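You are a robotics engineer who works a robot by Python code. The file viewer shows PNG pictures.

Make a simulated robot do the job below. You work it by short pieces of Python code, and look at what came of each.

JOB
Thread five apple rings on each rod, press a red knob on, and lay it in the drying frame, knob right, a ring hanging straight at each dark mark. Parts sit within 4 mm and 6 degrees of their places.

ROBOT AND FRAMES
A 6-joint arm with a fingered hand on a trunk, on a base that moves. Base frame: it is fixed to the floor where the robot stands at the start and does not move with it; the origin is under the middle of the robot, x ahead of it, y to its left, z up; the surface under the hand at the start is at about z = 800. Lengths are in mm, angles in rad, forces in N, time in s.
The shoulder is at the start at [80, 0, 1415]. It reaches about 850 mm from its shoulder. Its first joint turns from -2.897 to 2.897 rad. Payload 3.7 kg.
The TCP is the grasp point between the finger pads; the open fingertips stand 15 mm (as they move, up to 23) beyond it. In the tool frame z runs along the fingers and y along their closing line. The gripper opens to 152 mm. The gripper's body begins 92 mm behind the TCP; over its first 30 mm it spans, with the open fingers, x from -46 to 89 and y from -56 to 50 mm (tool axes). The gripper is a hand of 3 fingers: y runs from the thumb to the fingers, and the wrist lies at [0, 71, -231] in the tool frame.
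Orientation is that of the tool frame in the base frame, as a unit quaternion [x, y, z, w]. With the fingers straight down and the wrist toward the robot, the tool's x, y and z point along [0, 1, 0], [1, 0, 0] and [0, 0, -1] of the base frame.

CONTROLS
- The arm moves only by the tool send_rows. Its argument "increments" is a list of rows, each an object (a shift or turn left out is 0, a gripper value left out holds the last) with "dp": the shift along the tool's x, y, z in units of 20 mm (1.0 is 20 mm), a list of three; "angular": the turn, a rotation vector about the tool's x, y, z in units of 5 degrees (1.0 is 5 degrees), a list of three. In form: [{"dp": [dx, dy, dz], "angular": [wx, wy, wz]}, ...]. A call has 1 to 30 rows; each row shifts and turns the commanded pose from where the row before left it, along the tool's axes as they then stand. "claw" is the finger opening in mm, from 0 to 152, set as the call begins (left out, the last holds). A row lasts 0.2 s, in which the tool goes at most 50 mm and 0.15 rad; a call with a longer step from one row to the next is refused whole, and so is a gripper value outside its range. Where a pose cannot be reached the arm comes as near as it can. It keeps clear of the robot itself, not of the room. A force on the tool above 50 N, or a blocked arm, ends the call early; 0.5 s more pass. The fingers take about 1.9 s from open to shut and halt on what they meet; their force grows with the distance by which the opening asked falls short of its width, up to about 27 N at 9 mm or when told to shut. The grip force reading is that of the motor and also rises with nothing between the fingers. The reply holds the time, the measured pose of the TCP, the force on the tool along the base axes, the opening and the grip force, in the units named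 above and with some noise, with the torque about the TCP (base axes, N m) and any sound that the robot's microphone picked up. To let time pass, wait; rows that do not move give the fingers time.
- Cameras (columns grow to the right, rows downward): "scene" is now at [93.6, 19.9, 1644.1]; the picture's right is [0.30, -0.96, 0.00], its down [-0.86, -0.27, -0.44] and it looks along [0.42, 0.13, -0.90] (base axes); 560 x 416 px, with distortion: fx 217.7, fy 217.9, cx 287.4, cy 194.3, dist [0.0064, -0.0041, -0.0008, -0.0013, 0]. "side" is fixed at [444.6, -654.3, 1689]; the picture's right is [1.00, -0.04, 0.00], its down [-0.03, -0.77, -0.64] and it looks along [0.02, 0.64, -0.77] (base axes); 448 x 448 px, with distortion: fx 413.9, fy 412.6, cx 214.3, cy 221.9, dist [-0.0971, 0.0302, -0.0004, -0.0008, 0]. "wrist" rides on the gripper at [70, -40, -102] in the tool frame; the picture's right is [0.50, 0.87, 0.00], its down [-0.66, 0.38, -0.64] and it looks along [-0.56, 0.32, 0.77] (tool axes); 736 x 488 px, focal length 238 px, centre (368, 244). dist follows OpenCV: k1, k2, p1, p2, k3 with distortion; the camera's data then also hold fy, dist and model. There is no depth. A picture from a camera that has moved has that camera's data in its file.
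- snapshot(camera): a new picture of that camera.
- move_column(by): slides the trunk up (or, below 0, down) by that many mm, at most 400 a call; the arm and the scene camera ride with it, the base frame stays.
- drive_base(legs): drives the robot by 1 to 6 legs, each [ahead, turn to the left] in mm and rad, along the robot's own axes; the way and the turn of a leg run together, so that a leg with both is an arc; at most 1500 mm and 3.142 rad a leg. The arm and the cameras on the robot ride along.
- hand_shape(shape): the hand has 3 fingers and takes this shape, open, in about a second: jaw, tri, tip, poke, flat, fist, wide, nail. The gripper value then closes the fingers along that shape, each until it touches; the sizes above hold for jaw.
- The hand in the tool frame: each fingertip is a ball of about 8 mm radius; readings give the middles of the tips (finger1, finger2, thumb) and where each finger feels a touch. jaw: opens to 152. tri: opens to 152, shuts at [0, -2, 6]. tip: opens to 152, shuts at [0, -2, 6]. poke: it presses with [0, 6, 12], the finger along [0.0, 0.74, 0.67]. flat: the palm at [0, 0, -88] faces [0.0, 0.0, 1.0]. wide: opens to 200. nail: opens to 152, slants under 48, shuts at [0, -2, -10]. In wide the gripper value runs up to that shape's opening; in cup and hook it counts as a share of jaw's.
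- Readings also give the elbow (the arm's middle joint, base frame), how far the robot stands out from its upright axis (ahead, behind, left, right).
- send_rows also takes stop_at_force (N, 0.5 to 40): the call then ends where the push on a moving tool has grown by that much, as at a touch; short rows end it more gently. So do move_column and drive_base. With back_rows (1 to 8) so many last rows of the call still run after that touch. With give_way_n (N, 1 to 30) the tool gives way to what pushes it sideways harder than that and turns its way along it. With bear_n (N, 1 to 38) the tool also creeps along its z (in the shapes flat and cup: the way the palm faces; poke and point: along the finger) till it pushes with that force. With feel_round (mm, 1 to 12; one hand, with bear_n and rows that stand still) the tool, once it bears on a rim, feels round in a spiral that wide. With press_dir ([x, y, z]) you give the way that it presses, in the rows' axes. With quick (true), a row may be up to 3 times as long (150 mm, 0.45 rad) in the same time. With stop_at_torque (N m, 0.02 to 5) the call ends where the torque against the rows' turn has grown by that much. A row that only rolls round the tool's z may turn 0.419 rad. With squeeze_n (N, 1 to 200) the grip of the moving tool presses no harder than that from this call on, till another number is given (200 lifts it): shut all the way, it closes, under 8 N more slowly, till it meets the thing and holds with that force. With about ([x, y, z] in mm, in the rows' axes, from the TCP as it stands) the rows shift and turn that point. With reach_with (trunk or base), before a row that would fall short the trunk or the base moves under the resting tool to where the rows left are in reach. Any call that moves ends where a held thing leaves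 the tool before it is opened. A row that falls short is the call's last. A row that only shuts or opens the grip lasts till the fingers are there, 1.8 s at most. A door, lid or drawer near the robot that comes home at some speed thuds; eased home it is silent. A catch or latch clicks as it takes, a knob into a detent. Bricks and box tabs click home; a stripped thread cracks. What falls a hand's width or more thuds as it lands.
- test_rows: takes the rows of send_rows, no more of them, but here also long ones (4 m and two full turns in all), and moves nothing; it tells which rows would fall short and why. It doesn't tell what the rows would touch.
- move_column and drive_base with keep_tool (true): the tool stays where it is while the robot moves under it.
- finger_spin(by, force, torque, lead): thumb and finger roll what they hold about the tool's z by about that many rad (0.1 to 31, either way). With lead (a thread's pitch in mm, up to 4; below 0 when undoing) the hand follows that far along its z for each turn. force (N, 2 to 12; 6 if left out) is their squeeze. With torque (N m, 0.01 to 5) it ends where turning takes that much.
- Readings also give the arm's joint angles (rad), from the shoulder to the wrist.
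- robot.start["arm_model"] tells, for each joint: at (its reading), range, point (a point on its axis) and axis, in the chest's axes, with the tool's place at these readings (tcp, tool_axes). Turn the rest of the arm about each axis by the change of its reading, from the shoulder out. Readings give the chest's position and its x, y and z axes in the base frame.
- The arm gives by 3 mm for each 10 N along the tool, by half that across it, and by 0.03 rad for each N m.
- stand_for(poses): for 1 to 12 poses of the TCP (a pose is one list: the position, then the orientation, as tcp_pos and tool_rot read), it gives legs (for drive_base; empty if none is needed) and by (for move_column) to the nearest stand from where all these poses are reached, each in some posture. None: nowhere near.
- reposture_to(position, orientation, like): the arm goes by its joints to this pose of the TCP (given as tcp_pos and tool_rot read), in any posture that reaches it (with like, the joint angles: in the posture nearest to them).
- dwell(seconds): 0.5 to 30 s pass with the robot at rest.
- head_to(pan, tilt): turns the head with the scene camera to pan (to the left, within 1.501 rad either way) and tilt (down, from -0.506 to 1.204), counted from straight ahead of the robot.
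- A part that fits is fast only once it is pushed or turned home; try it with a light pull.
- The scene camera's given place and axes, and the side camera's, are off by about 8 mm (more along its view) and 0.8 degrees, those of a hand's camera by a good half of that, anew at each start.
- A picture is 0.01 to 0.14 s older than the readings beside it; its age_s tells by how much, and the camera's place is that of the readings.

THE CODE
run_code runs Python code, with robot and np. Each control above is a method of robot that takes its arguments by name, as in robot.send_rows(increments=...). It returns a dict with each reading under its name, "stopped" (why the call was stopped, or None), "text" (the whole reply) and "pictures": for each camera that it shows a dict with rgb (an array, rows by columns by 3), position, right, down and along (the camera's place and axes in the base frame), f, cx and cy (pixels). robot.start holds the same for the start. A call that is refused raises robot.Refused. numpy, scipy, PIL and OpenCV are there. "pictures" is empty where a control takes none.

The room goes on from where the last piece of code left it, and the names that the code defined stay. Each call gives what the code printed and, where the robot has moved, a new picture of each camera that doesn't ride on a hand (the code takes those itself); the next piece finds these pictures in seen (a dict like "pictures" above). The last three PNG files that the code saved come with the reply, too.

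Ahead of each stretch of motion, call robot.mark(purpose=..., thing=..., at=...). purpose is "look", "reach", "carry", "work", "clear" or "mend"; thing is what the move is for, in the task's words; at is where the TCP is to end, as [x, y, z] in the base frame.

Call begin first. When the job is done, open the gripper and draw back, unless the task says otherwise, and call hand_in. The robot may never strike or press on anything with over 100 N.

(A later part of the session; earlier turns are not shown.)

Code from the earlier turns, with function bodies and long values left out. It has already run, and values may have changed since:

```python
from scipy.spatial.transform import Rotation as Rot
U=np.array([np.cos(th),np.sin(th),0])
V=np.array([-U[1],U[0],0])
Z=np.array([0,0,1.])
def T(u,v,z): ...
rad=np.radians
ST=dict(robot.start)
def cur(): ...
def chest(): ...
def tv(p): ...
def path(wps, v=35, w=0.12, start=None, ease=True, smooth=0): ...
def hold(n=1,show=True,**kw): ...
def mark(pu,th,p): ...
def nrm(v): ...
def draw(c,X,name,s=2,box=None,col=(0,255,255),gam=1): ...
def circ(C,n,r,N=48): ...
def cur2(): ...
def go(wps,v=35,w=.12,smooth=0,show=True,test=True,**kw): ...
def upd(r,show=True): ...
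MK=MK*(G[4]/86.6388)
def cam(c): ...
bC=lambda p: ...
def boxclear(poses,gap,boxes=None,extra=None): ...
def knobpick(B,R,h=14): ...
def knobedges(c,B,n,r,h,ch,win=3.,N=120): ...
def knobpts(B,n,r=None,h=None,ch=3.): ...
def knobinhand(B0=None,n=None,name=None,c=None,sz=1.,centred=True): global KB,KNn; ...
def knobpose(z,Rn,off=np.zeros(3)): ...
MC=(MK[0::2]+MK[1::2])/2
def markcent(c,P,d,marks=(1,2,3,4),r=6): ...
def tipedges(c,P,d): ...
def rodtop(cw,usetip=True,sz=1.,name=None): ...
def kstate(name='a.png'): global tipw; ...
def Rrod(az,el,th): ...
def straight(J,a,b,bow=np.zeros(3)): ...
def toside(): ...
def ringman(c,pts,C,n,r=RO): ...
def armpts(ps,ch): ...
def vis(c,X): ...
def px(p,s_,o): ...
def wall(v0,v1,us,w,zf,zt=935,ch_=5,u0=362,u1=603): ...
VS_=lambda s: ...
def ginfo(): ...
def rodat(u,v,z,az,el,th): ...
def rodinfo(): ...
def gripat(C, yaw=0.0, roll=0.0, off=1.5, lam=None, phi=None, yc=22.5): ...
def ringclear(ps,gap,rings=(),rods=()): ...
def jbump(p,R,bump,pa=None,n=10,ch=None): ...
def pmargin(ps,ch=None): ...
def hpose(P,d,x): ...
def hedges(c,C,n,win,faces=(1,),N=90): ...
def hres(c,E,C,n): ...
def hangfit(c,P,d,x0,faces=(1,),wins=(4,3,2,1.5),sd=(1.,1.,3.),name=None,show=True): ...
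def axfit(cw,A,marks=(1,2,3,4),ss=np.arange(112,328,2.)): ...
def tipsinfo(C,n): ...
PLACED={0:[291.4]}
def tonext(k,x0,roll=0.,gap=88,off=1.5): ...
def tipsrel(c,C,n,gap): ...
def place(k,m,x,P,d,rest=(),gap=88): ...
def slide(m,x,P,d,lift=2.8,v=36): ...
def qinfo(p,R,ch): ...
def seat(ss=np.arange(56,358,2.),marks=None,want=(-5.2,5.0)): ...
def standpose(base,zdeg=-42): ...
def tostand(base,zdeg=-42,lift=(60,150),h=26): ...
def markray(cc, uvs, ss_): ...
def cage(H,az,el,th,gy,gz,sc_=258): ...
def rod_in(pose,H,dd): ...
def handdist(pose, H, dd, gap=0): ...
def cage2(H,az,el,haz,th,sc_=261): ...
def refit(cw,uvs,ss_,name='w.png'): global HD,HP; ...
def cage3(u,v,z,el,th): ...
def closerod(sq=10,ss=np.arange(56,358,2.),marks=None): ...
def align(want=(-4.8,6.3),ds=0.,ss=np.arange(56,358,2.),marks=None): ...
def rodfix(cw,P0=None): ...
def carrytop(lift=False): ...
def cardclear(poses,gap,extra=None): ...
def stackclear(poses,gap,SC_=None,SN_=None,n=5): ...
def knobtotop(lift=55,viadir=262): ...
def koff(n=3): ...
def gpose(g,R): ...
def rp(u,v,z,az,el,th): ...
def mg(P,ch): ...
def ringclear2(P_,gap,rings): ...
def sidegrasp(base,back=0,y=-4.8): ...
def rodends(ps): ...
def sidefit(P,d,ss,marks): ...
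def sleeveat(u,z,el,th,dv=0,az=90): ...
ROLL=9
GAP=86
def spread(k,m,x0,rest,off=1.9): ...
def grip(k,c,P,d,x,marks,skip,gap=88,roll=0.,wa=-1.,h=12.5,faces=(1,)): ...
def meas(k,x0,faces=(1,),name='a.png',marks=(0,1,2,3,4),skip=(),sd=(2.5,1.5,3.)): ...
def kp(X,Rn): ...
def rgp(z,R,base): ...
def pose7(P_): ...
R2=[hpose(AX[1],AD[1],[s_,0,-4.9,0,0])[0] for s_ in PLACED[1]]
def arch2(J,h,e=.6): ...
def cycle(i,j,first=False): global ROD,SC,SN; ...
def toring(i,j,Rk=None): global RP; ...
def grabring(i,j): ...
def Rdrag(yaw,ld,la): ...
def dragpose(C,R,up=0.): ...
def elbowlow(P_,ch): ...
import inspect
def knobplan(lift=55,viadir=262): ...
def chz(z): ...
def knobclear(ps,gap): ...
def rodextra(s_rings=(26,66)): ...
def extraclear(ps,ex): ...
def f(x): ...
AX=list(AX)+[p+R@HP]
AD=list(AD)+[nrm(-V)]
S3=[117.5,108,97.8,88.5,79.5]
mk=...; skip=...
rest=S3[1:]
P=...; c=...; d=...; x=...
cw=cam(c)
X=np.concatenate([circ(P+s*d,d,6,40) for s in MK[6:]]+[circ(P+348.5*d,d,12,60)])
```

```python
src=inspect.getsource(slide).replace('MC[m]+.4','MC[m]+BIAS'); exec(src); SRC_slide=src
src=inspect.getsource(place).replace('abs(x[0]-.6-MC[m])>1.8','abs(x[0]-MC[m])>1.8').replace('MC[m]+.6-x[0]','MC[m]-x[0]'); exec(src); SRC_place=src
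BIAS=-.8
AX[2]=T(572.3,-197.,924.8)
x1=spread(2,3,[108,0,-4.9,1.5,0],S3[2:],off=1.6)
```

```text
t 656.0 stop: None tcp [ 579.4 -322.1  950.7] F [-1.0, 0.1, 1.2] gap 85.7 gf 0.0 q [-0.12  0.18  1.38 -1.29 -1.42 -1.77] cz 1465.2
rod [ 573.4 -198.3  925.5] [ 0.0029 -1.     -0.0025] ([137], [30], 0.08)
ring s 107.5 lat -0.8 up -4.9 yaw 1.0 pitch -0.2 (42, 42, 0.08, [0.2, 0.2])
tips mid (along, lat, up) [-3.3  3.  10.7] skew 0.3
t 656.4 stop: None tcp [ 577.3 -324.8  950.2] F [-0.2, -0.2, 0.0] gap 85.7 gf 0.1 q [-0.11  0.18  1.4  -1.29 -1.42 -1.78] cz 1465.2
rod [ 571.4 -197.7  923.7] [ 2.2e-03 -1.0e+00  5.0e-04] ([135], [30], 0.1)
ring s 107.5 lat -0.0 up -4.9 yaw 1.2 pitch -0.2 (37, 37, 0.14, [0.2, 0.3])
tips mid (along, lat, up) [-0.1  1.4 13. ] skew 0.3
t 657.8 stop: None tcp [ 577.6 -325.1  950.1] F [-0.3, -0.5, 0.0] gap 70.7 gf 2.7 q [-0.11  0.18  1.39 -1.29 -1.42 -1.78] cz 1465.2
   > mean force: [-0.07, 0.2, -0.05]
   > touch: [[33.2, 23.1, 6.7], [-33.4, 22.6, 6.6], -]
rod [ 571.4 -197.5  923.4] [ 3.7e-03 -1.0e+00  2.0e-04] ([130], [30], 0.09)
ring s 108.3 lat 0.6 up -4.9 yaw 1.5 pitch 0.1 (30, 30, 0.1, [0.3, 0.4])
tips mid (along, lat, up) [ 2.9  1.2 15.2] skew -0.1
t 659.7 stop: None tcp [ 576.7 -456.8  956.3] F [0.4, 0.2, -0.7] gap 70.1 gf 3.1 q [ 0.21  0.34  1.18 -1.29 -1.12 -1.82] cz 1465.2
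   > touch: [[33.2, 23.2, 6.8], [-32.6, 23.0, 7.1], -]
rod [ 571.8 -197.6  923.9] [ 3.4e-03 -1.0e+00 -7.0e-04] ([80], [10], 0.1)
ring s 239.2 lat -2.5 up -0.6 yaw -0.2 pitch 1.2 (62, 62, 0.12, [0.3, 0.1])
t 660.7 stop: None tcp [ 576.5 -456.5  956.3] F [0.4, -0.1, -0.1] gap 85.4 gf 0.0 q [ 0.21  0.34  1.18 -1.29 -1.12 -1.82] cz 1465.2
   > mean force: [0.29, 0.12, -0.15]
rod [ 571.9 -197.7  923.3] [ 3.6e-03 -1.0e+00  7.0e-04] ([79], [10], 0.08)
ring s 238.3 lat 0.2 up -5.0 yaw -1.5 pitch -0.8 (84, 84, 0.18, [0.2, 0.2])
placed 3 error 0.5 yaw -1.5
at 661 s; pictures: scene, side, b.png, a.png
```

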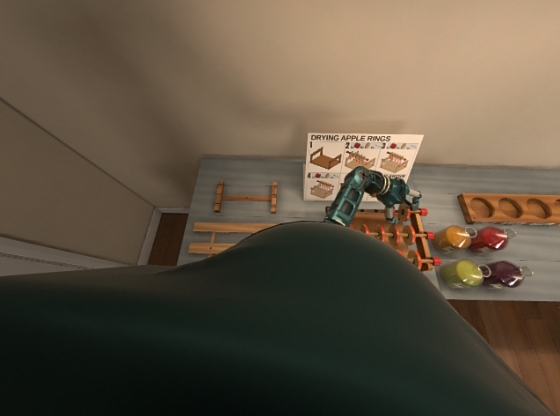

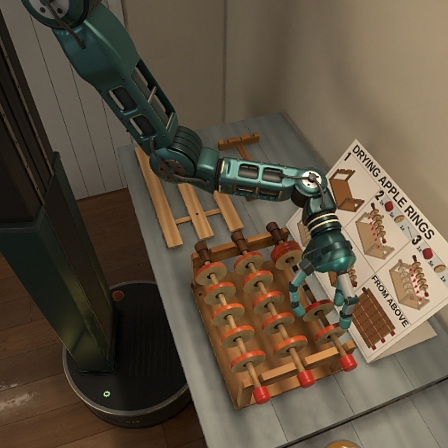

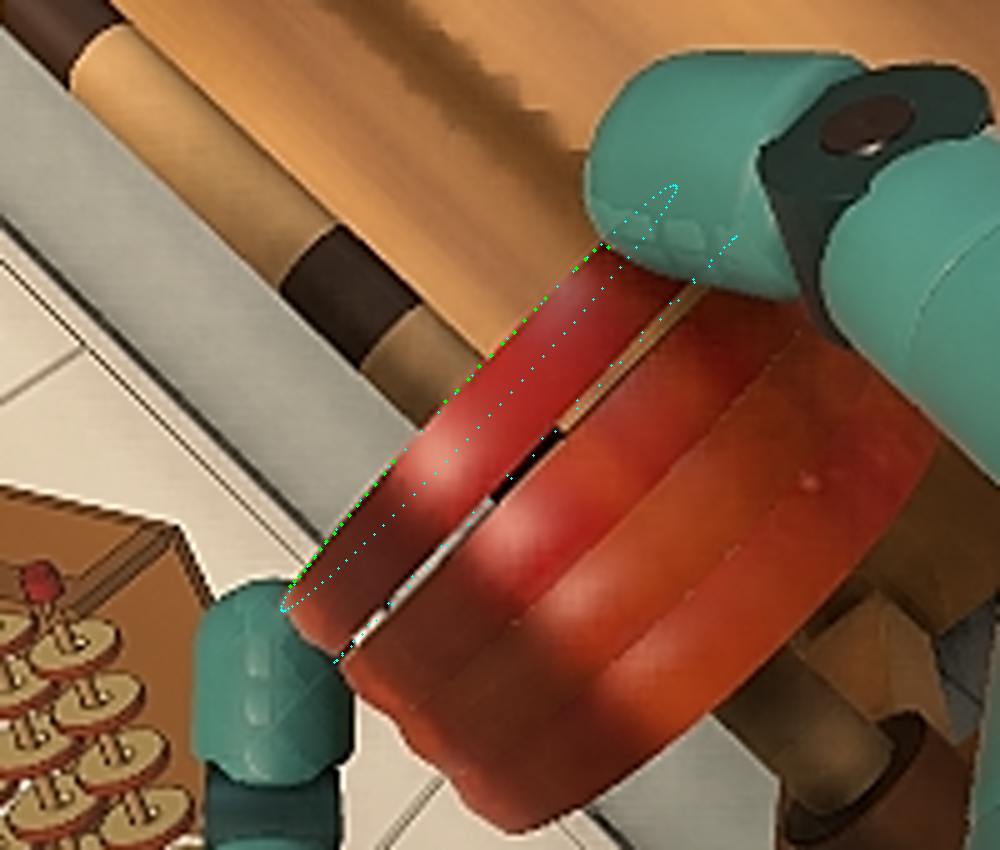

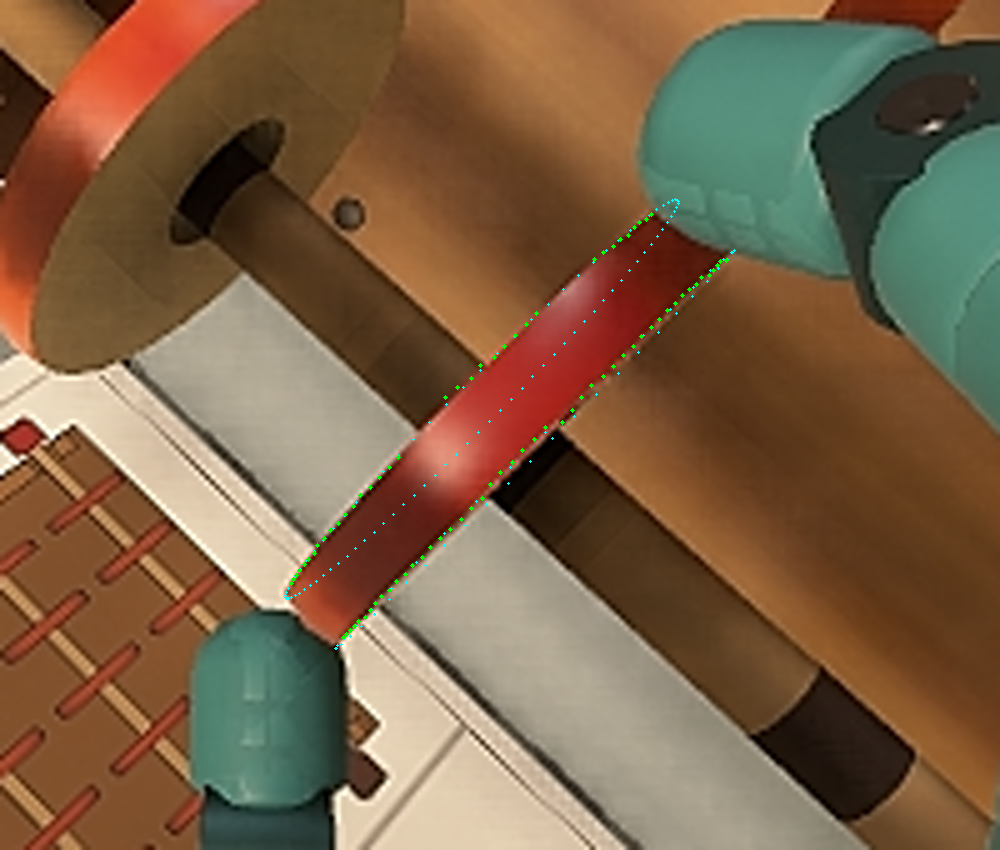

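```python
AX[2]=T(571.9,-197.5,924.4); AD[2]=nrm(-V+.0025*U)
x1=spread(2,2,[97.3,0,-4.9,1.,0],S3[3:],off=3.)
```

```text
t 662.2 stop: None tcp [ 579.3 -312.2  949.1] F [0.4, 0.3, -0.9] gap 85.5 gf 0.0 q [-0.15  0.18  1.38 -1.29 -1.46 -1.76] cz 1464.8
rod [ 572.3 -198.   924.6] [ 0.001  -1.     -0.0027] ([105], [20], 0.12)
ring s 97.7 lat 0.1 up -4.9 yaw 0.1 pitch -0.3 (37, 37, 0.07, [0.2, 0.2])
tips mid (along, lat, up) [-3.7  1.8 10.8] skew 0.9
t 662.6 stop: None tcp [ 579.6 -313.7  953. ] F [0.1, -0.7, -0.7] gap 85.5 gf 0.0 q [-0.14  0.18  1.39 -1.29 -1.45 -1.78] cz 1464.8
rod [ 572.4 -197.8  926.3] [ 0.0031 -1.     -0.0012] ([103], [20], 0.1)
ring s 97.8 lat 0.3 up -4.9 yaw 0.1 pitch -0.2 (39, 39, 0.11, [0.2, 0.2])
tips mid (along, lat, up) [-0.7  2.7 13. ] skew 0.8
t 664.0 stop: None tcp [ 579.2 -313.8  953.1] F [-1.3, -1.2, 1.3] gap 70.9 gf 3.4 q [-0.14  0.18  1.39 -1.29 -1.45 -1.78] cz 1464.8
   > mean force: [-0.34, -0.12, 0.37]
   > touch: [[33.3, 24.2, 9.6], [-33.5, 24.2, 11.2], -]
rod [ 572.1 -197.8  925.5] [ 2.2e-03 -1.0e+00 -5.0e-04] ([102], [20], 0.11)
ring s 98.4 lat 0.3 up -4.9 yaw 0.2 pitch -0.2 (30, 30, 0.15, [0.3, 0.4])
tips mid (along, lat, up) [ 1.9  3.  15.9] skew 0.7
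t 665.9 stop: None tcp [ 578.4 -398.4  954.5] F [0.4, 0.4, 3.1] gap 67.3 gf 0.0 q [ 0.09  0.26  1.3  -1.28 -1.24 -1.82] cz 1465.5
   > touch: [[31.0, 22.0, 9.4], [-31.7, 22.3, 9.6], -]
rod [ 571.7 -196.9  923.8] [ 2.5e-03 -1.0e+00 -7.0e-04] ([94], [10], 0.08)
ring s 182.7 lat -0.3 up -5.0 yaw -0.4 pitch -1.9 (64, 63, 0.15, [0.1, 0.1])
t 667.3 stop: None tcp [ 580.1 -402.8  952.6] F [0.2, 0.1, 0.3] gap 64.4 gf 0.1 q [ 0.09  0.26  1.29 -1.28 -1.22 -1.82] cz 1463.8
rod [ 572.4 -197.5  924.9] [ 0.0026 -1.     -0.0027] ([86], [13], 0.09)
ring s 178.3 lat -2.2 up -6.8 yaw -10.1 pitch 0.5 (82, 70, 0.26, [0.1, 0.2])
t 668.2 stop: None tcp [ 578.5 -402.2  952.9] F [-0.7, 0.7, 0.3] gap 85.0 gf 0.0 q [ 0.09  0.26  1.29 -1.28 -1.22 -1.82] cz 1465.8
   > mean force: [-0.25, 0.13, 0.02]
rod [ 571.7 -197.5  924.6] [ 0.0027 -1.     -0.0018] ([95], [15], 0.09)
ring s 180.6 lat 0.2 up -4.9 yaw -10.7 pitch 1.8 (97, 81, 0.11, [0.1, 0.1])
placed 2 error -4.7 yaw -10.7
at 668 s; pictures: scene, side, b.png, a.png
```

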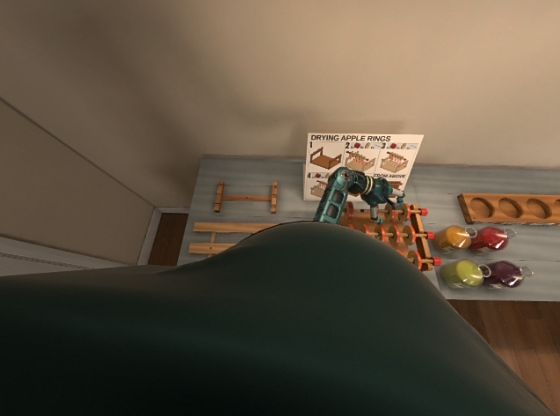

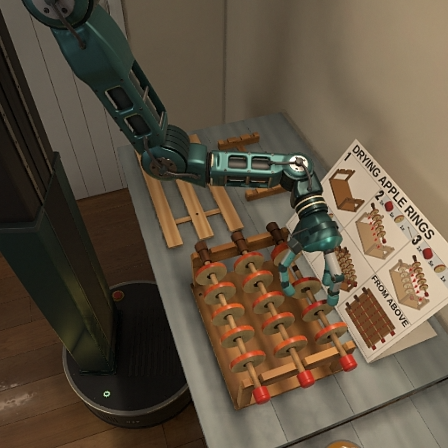

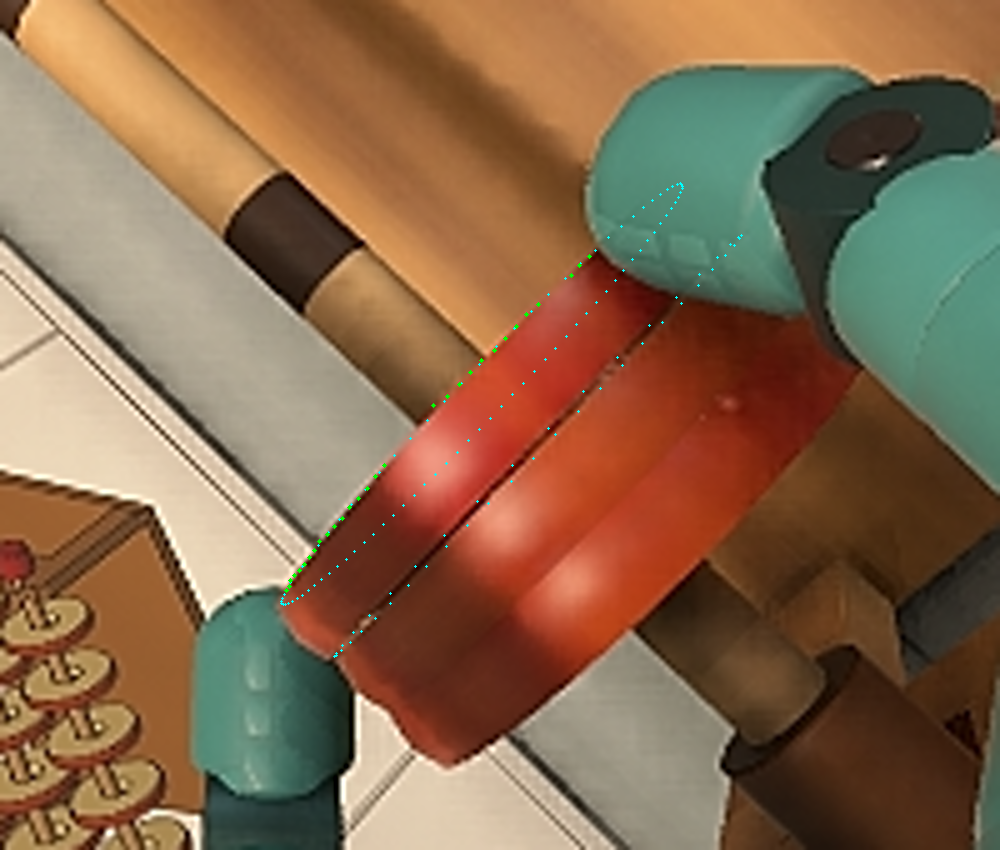

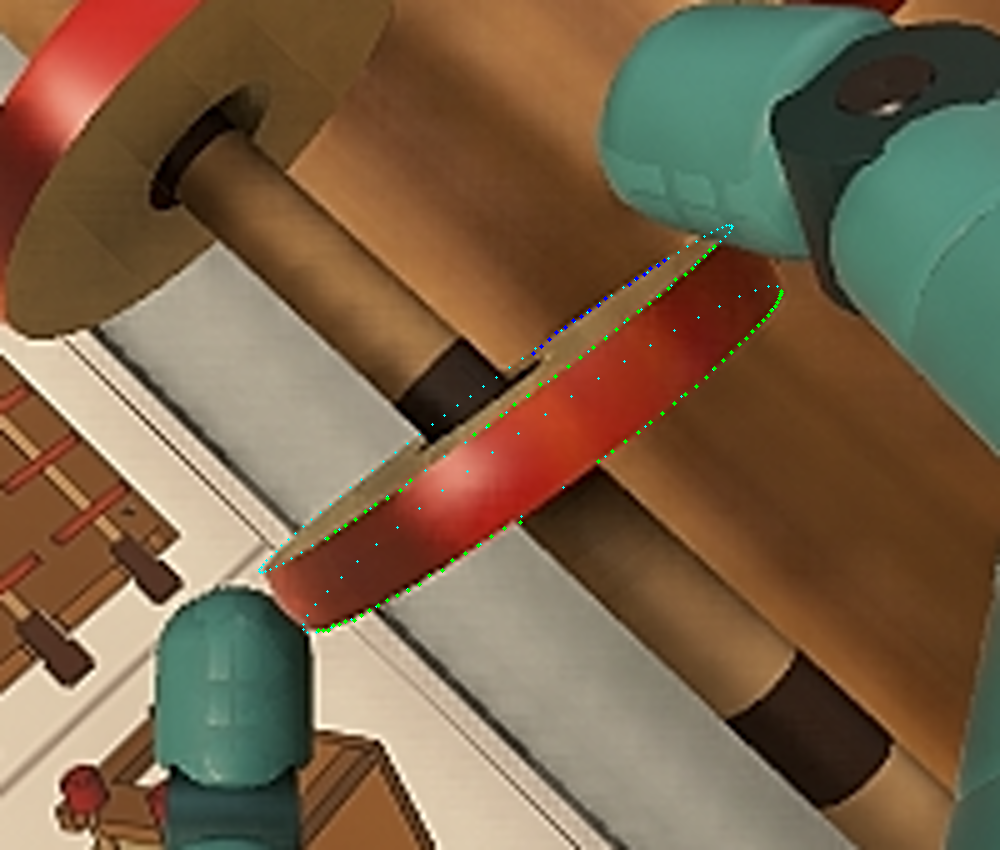

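```python
PLACED[2]=PLACED[2][:2]; rest=S3[3:]; skip=rest+PLACED[2]+[186]; mk=(1,)
c,P,d,x,inf=meas(2,[180.6,0,-4.9,-10.7,1],(1,-1),marks=mk,skip=skip,sd=(2.5,.6,1.5))
C,n=hpose(P,d,x); g=gripat(C,x[3],ROLL,1.3); g=(g[0]-1.5*Z,g[1])
p,R=cur2(); print(tv(g[0]-p), ringclear(path([g],v=8),GAP,R2), qinfo(*g,chest()))
mark('mend','apple ring',g[0])
r=go([g],v=8,w=.07)
c,P,d,x,inf=meas(2,x,(1,-1),marks=mk,skip=skip,sd=(2.5,.6,1.5)); tipsrel(c,*hpose(P,d,x),GAP)
```

```text
rod [ 571.8 -197.4  924.2] [ 0.0026 -1.     -0.0016] ([93], [10], 0.1)
ring s 180.7 lat 0.1 up -4.8 yaw -10.6 pitch 1.8 (99, 82, 0.13, [0.1, 0.1])
[-4.1  6.7 -2.2] [6, 8, 10] (0.58, [0.06, 0.37, 1.1, -1.31, -1.43, -1.67])
t 669.5 stop: None tcp [ 574.3 -396.2  950.4] F [-0.2, 0.7, -0.9] gap 85.1 gf 0.0 q [ 0.06  0.37  1.11 -1.31 -1.43 -1.67] cz 1465.8
rod [ 572.  -197.2  924.4] [ 0.0013 -1.     -0.0025] ([84], [10], 0.1)
ring s 180.2 lat -0.1 up -4.8 yaw -9.7 pitch 0.8 (79, 78, 0.13, [0.2, 0.1])
tips mid (along, lat, up) [-0.9  1.9 12.6] skew -1.0
at 670 s; pictures: scene, side, a.png
```

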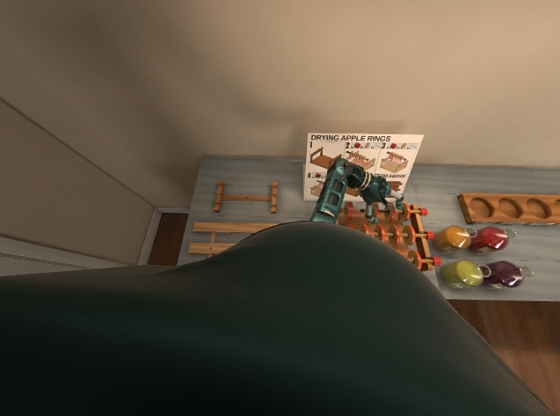

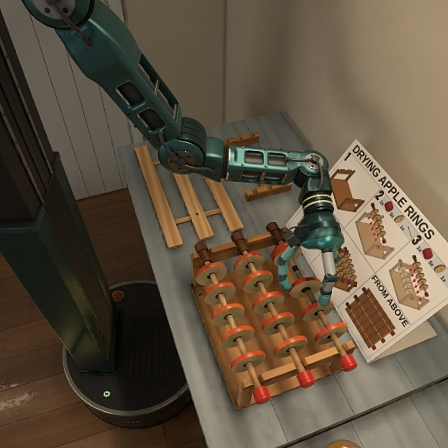

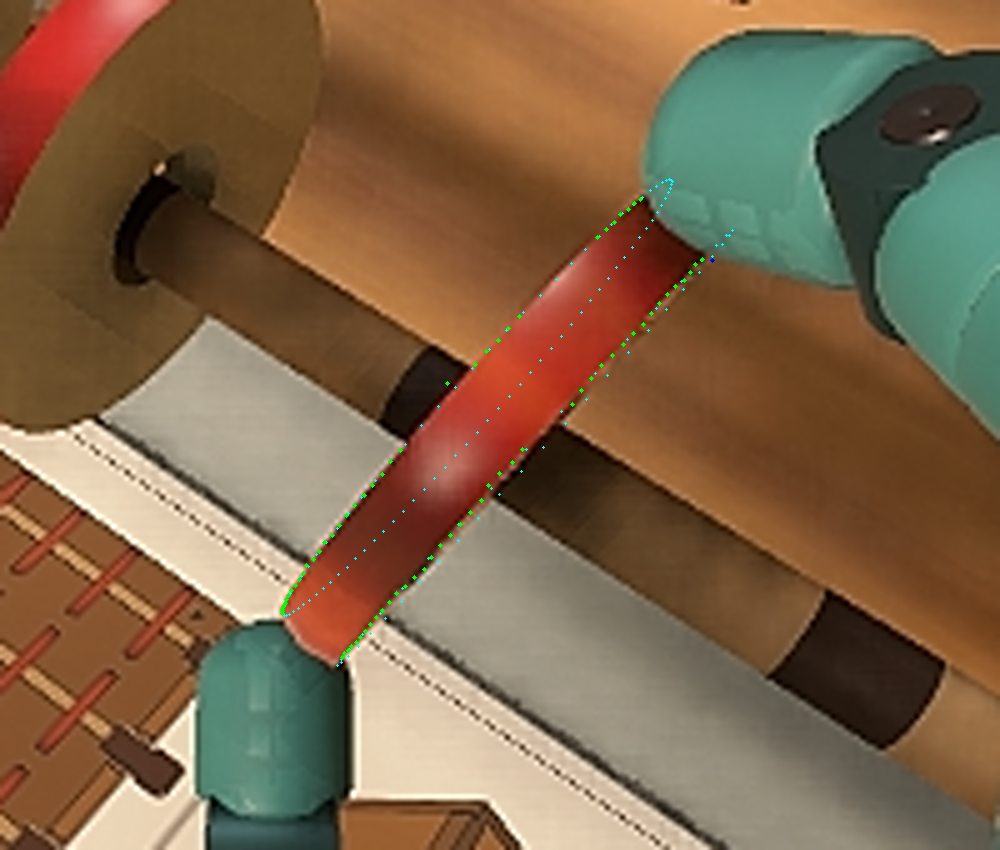

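```python
C,n=hpose(P,d,x); p,R=cur2()
dv=-1.6*n-3.*Z
r=upd(robot.send_rows(increments=[{'dp':(R.T@dv/20).tolist()},{}],claw=67,squeeze_n=3))
if ST.get('touch') is None or ST['grasp_force']<2: r=hold(2)
c,P,d,x,inf=meas(2,x,(1,-1),marks=mk,skip=skip,sd=(2.5,.6,1.5)); tipsrel(c,*hpose(P,d,x),ST['finger_gap']); print(ST['touch'])
```

```text
t 670.4 stop: None tcp [ 575.5 -394.4  947.1] F [-0.1, -0.2, 0.2] gap 74.0 gf 3.2 q [ 0.06  0.37  1.09 -1.31 -1.43 -1.66] cz 1465.8
   > touch: [[34.7, 24.5, 8.8], [-33.6, 23.4, 7.7], -]
rod [ 572.6 -196.7  923.7] [ 0.0024 -1.     -0.0024] ([74], [10], 0.09)
ring s 180.2 lat -0.0 up -4.8 yaw -9.8 pitch -0.0 (70, 69, 0.12, [0.2, 0.2])
tips mid (along, lat, up) [-0.4  1.9 11.3] skew -0.9
[[34.7, 24.5, 8.8], [-33.6, 23.4, 7.7], None]
at 671 s; pictures: scene, side, a.png
```

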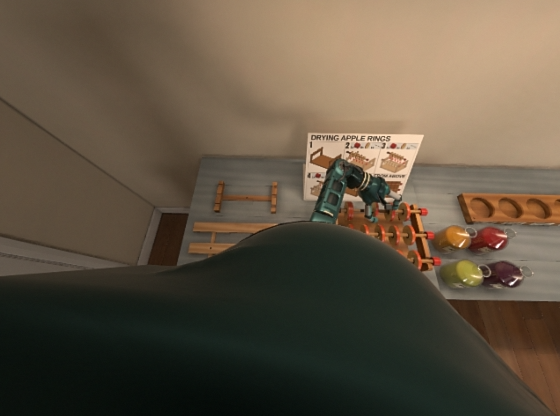

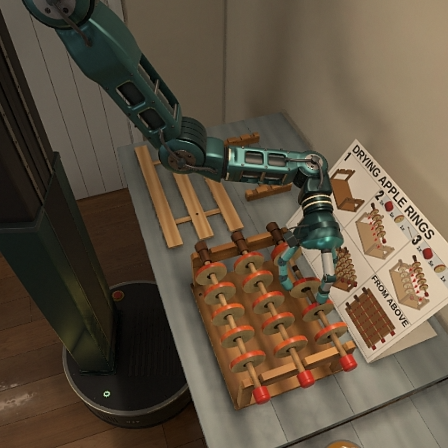

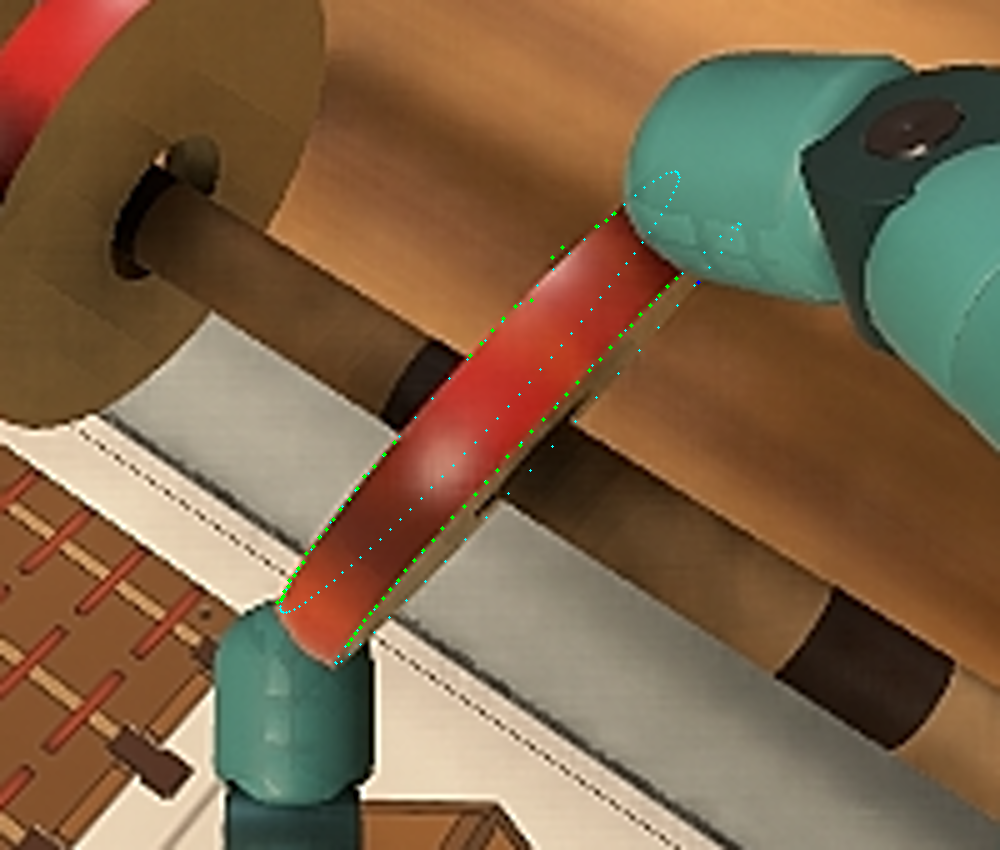

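```python
def nudge(m,x,P,d,lift=2.):
    p,R=cur2(); C,n=hpose(P,d,x); Ct=R.T@(C-p)
    at=lambda s_,up,f:(lambda RR_:(hpose(P,d,[s_,0,-4.9+up,0,0])[0]-RR_@Ct,RR_))(Rot.from_rotvec(Z*rad(-x[3]*f)).as_matrix()@R)
    return go([at(x[0]+(MC[m]-x[0])*.3,lift,.3),at(x[0]+(MC[m]-x[0])*.8,lift,.8),at(MC[m],.8,1)],v=4,w=.05)
mark('mend','apple ring',cur()[0]+5*d)
r=nudge(2,x,P,d)
c,P,d,x,inf=meas(2,[MC[2],0,-4.9,0,0],(1,-1),marks=mk,skip=skip,sd=(2.5,.6,1.5)); tipsrel(c,*hpose(P,d,x),ST['finger_gap']); print(ST['touch'])
```

```text
t 671.9 stop: None tcp [ 577.1 -399.6  947.9] F [0.1, 0.6, 0.1] gap 70.8 gf 3.1 q [ 0.08  0.27  1.25 -1.3  -1.26 -1.77] cz 1465.8
   > touch: [[34.2, 23.9, 7.6], [-33.6, 23.6, 7.5], -]
rod [ 572.  -197.6  924.2] [ 0.0016 -1.     -0.0019] ([97], [10], 0.09)
ring s 186.7 lat -1.3 up -4.9 yaw -0.4 pitch 1.2 (76, 67, 0.18, [0.1, 0.2])
tips mid (along, lat, up) [-0.4  3.1 13. ] skew -0.5
[[34.2, 23.9, 7.6], [-33.6, 23.6, 7.5], None]
at 672 s; pictures: scene, side, a.png
```

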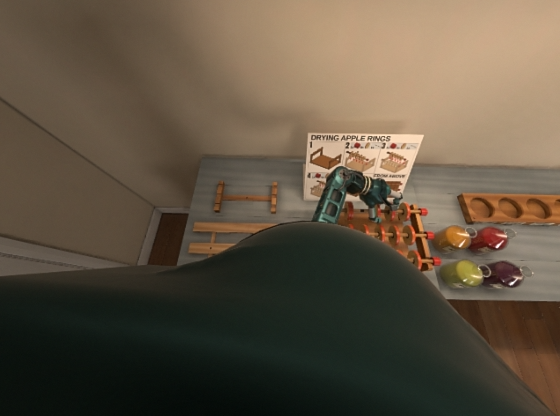

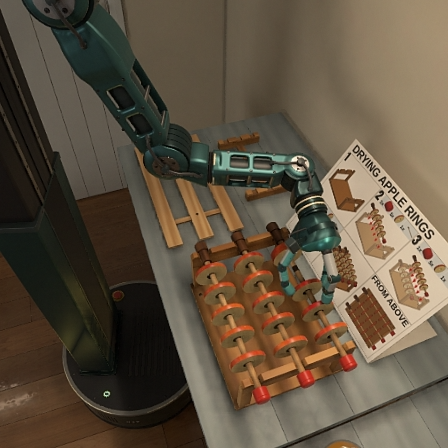

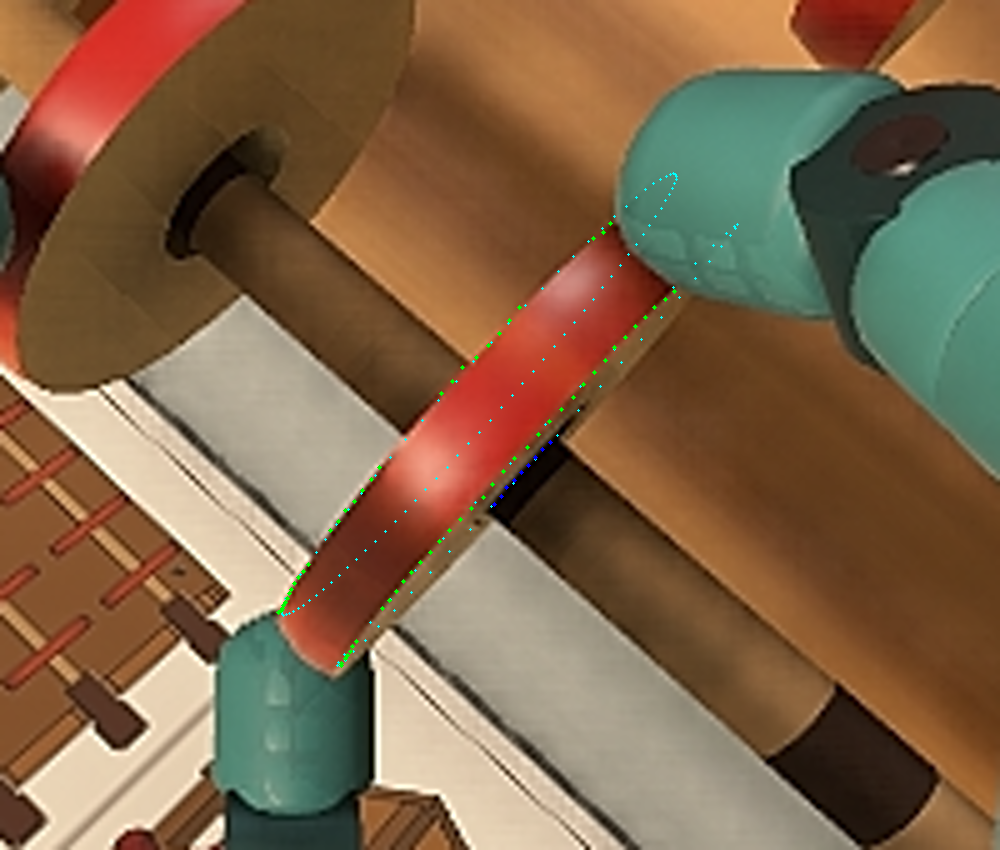

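```python
mark('clear','apple ring',cur()[0]); hold(1,claw=GAP)
c,P,d,x,inf=meas(2,x,(1,-1),marks=mk,skip=skip,sd=(2.5,.6,1.5),name='b.png')
if abs(x[0]-MC[2])<2.6 and abs(x[3])<3.5:
    PLACED[2].append(round(x[0],1)); print(PLACED[2])
    x0=[88.7,0,-4.9,0,0]; rest=S3[4:]
    tonext(2,x0,ROLL,GAP,3.8)
    skip=list(rest)+PLACED[2]+[x0[0]+6]; mk=(1,)
    c,P,d,x,inf=meas(2,x0,(1,),marks=mk,skip=skip,sd=(2.5,.6,1.5)); tipsrel(c,*hpose(P,d,x),GAP)
```

```text
t 673.0 stop: None tcp [ 577.2 -399.6  947.8] F [0.4, 0.3, 0.0] gap 86.2 gf 0.2 q [ 0.08  0.27  1.25 -1.3  -1.26 -1.77] cz 1465.8
   > mean force: [-0.13, 0.06, -0.01]
rod [ 572.3 -197.6  924. ] [ 7.0e-04 -1.0e+00 -2.2e-03] ([96], [10], 0.06)
ring s 185.8 lat -0.2 up -4.7 yaw -0.3 pitch 0.0 (80, 79, 0.15, [0.2, 0.2])
[np.float64(293.0), np.float64(238.3), np.float64(185.8)]
t 674.2 stop: None tcp [ 577.2 -305.7  952.9] F [0.2, 0.0, 0.6] gap 86.3 gf 0.1 q [-0.16  0.18  1.4  -1.3  -1.49 -1.76] cz 1465.8
rod [ 571.9 -197.5  923.3] [ 1.1e-03 -1.0e+00 -4.0e-04] ([81], [10], 0.09)
ring s 88.4 lat 0.3 up -4.9 yaw 0.2 pitch -0.5 (30, 30, 0.12, [0.2, 0.3])
tips mid (along, lat, up) [ 1.2  1.9 15.9] skew -0.3
at 674 s; pictures: scene, side, b.png, a.png
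```

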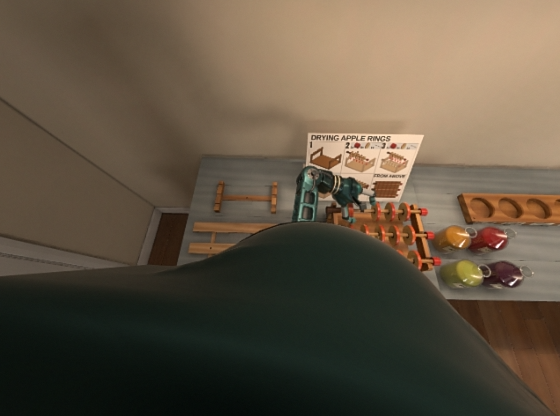

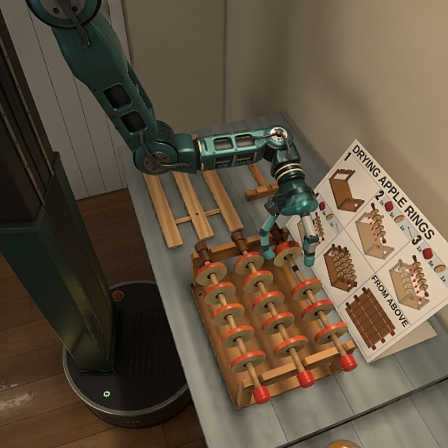

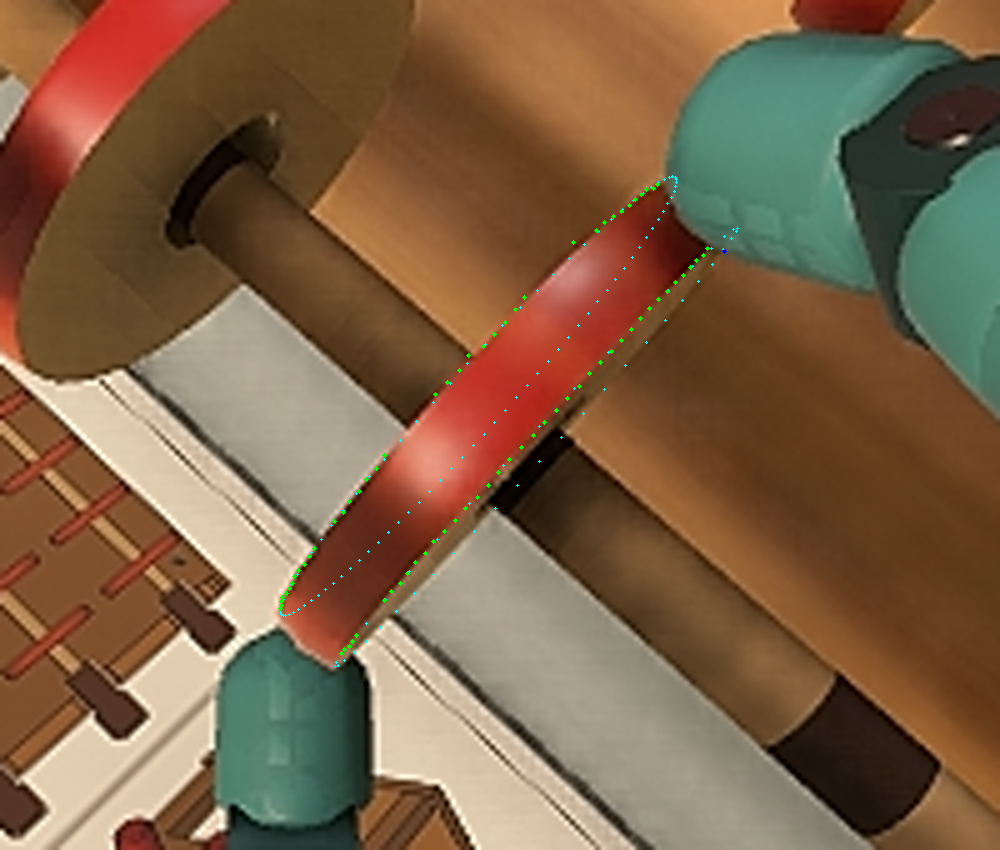

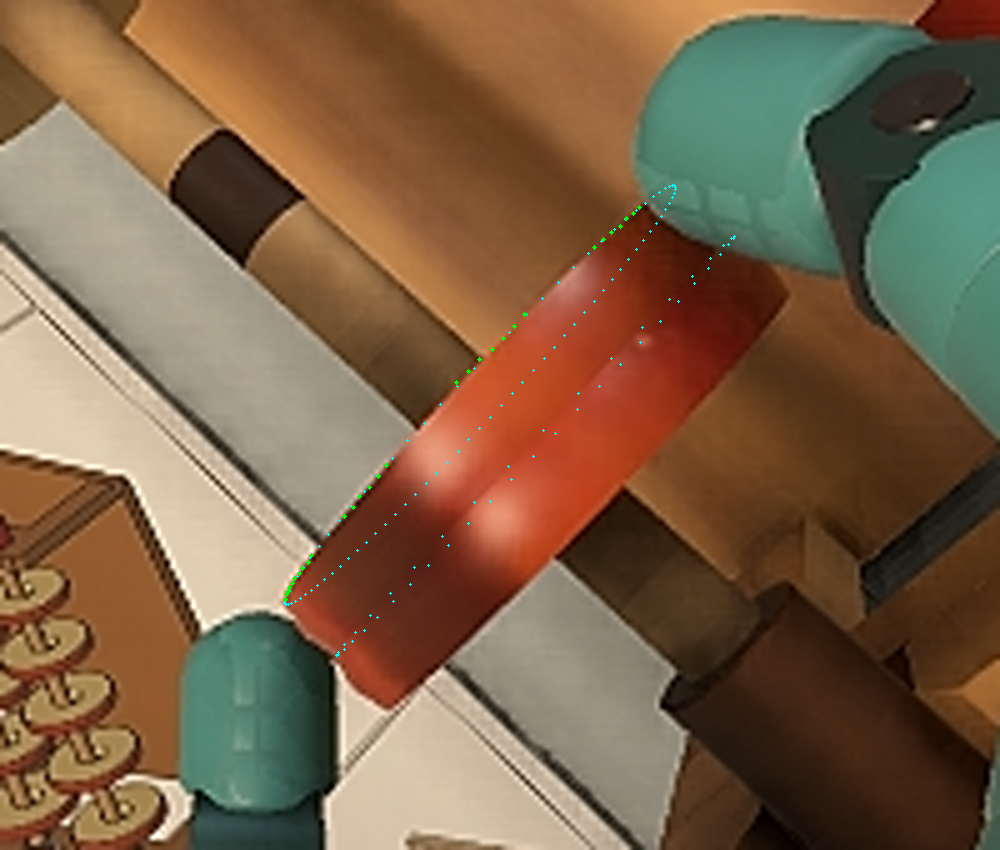

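```python
c,P,d,x=grip(2,c,P,d,x,mk,skip,GAP,ROLL,wa=-1.1,h=11.2)
```

```text
tips mid (along, lat, up) [ 1.2  1.9 15.9] skew -0.3
t 674.9 stop: None tcp [ 577.6 -304.9  949.4] F [0.0, 0.2, 0.0] gap 86.3 gf 0.1 q [-0.17  0.19  1.38 -1.3  -1.49 -1.74] cz 1465.8
rod [ 571.3 -199.   924.4] [ 1.3e-03 -1.0e+00 -1.0e-04] ([78], [10], 0.11)
ring s 88.5 lat 0.0 up -4.9 yaw 0.2 pitch -0.5 (34, 34, 0.1, [0.2, 0.2])
tips mid (along, lat, up) [-2.4  1.6 10.3] skew -0.3
t 676.4 stop: None tcp [ 577.5 -304.8  949.6] F [0.0, 0.3, 1.3] gap 70.6 gf 2.4 q [-0.17  0.19  1.38 -1.3  -1.49 -1.74] cz 1465.8
   > mean force: [-0.25, -0.18, 0.58]
   > touch: [[33.5, 23.2, 5.2], [-35.3, 23.7, 9.7], -]
rod [ 571.4 -198.8  924.7] [ 1.7e-03 -1.0e+00  1.0e-04] ([78], [10], 0.11)
ring s 89.6 lat 2.8 up -4.9 yaw 0.6 pitch -0.0 (26, 26, 0.16, [0.3, 0.8])
tips mid (along, lat, up) [-0.3 -1.1 12.5] skew -0.7
at 677 s; pictures: scene, side, a.png, b.png
```

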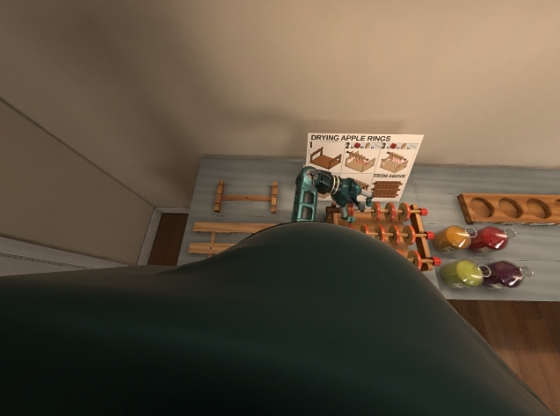

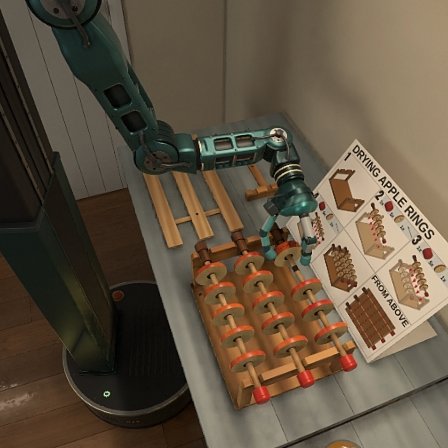

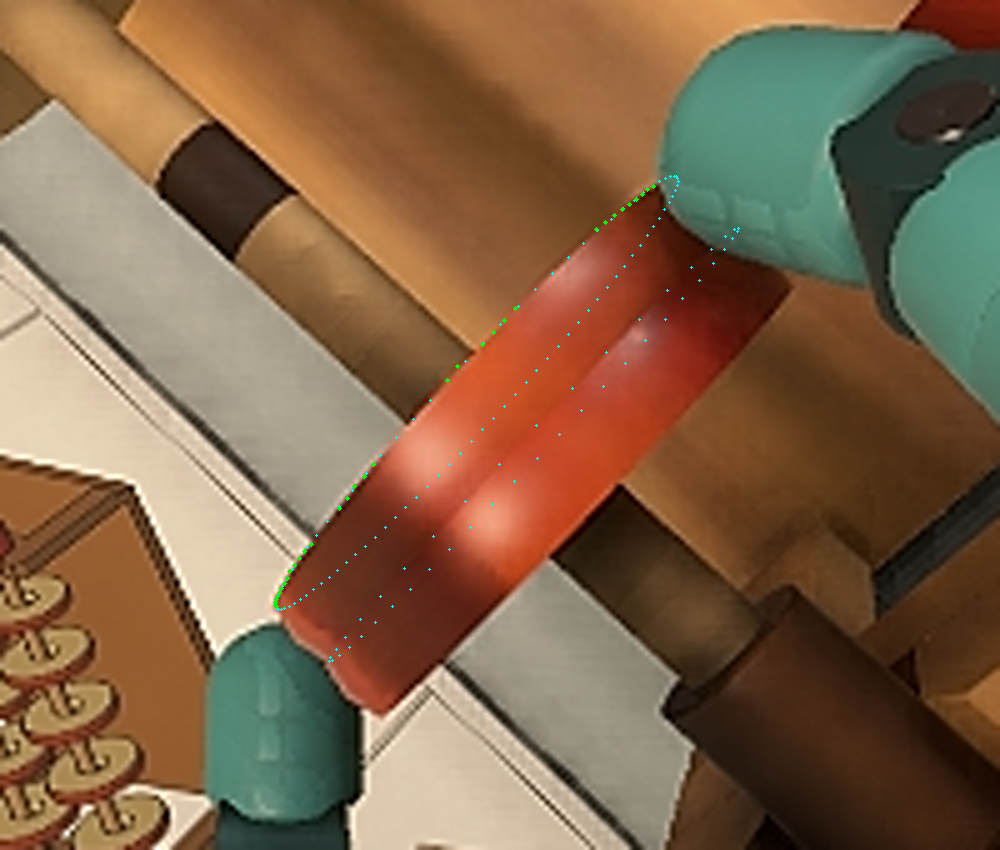

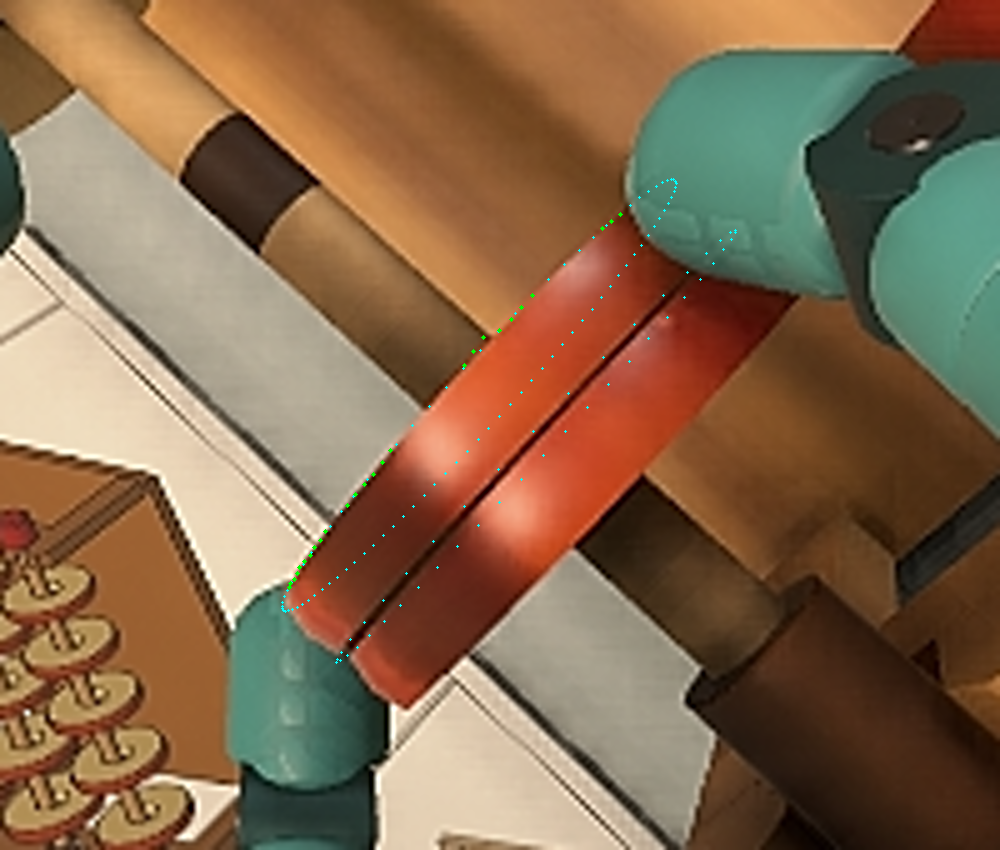

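```python
BIAS=-.2
r=slide(1,x,P,d,lift=2.4,v=24)
skip=list(rest)+PLACED[2]; mk=(2,3,4)
c,P,d,x,inf=meas(2,[MC[1],0,-4.9,0,0],(1,-1),marks=(),skip=skip,sd=(2.5,.6,1.5)); tipsrel(c,*hpose(P,d,x),ST['finger_gap']); draw(c,None,'b.png',2)
```

```text
t 678.0 stop: None tcp [ 576.6 -345.9  950. ] F [-0.2, -0.1, 0.3] gap 70.6 gf 2.8 q [-0.05  0.21  1.34 -1.29 -1.39 -1.77] cz 1465.8
   > touch: [[33.2, 23.6, 6.1], [-34.2, 25.3, 10.6], -]
rod [ 572.6 -197.5  923.3] [ 3.3e-03 -1.0e+00  7.0e-04] ([88], [0], 0.08)
ring s 133.0 lat -0.3 up -4.1 yaw -0.4 pitch 0.3 (49, 46, 0.17, [0.1, 0.2])
tips mid (along, lat, up) [ 0.2 -1.  13.2] skew -0.2
at 678 s; pictures: scene, side, a.png, b.png
```

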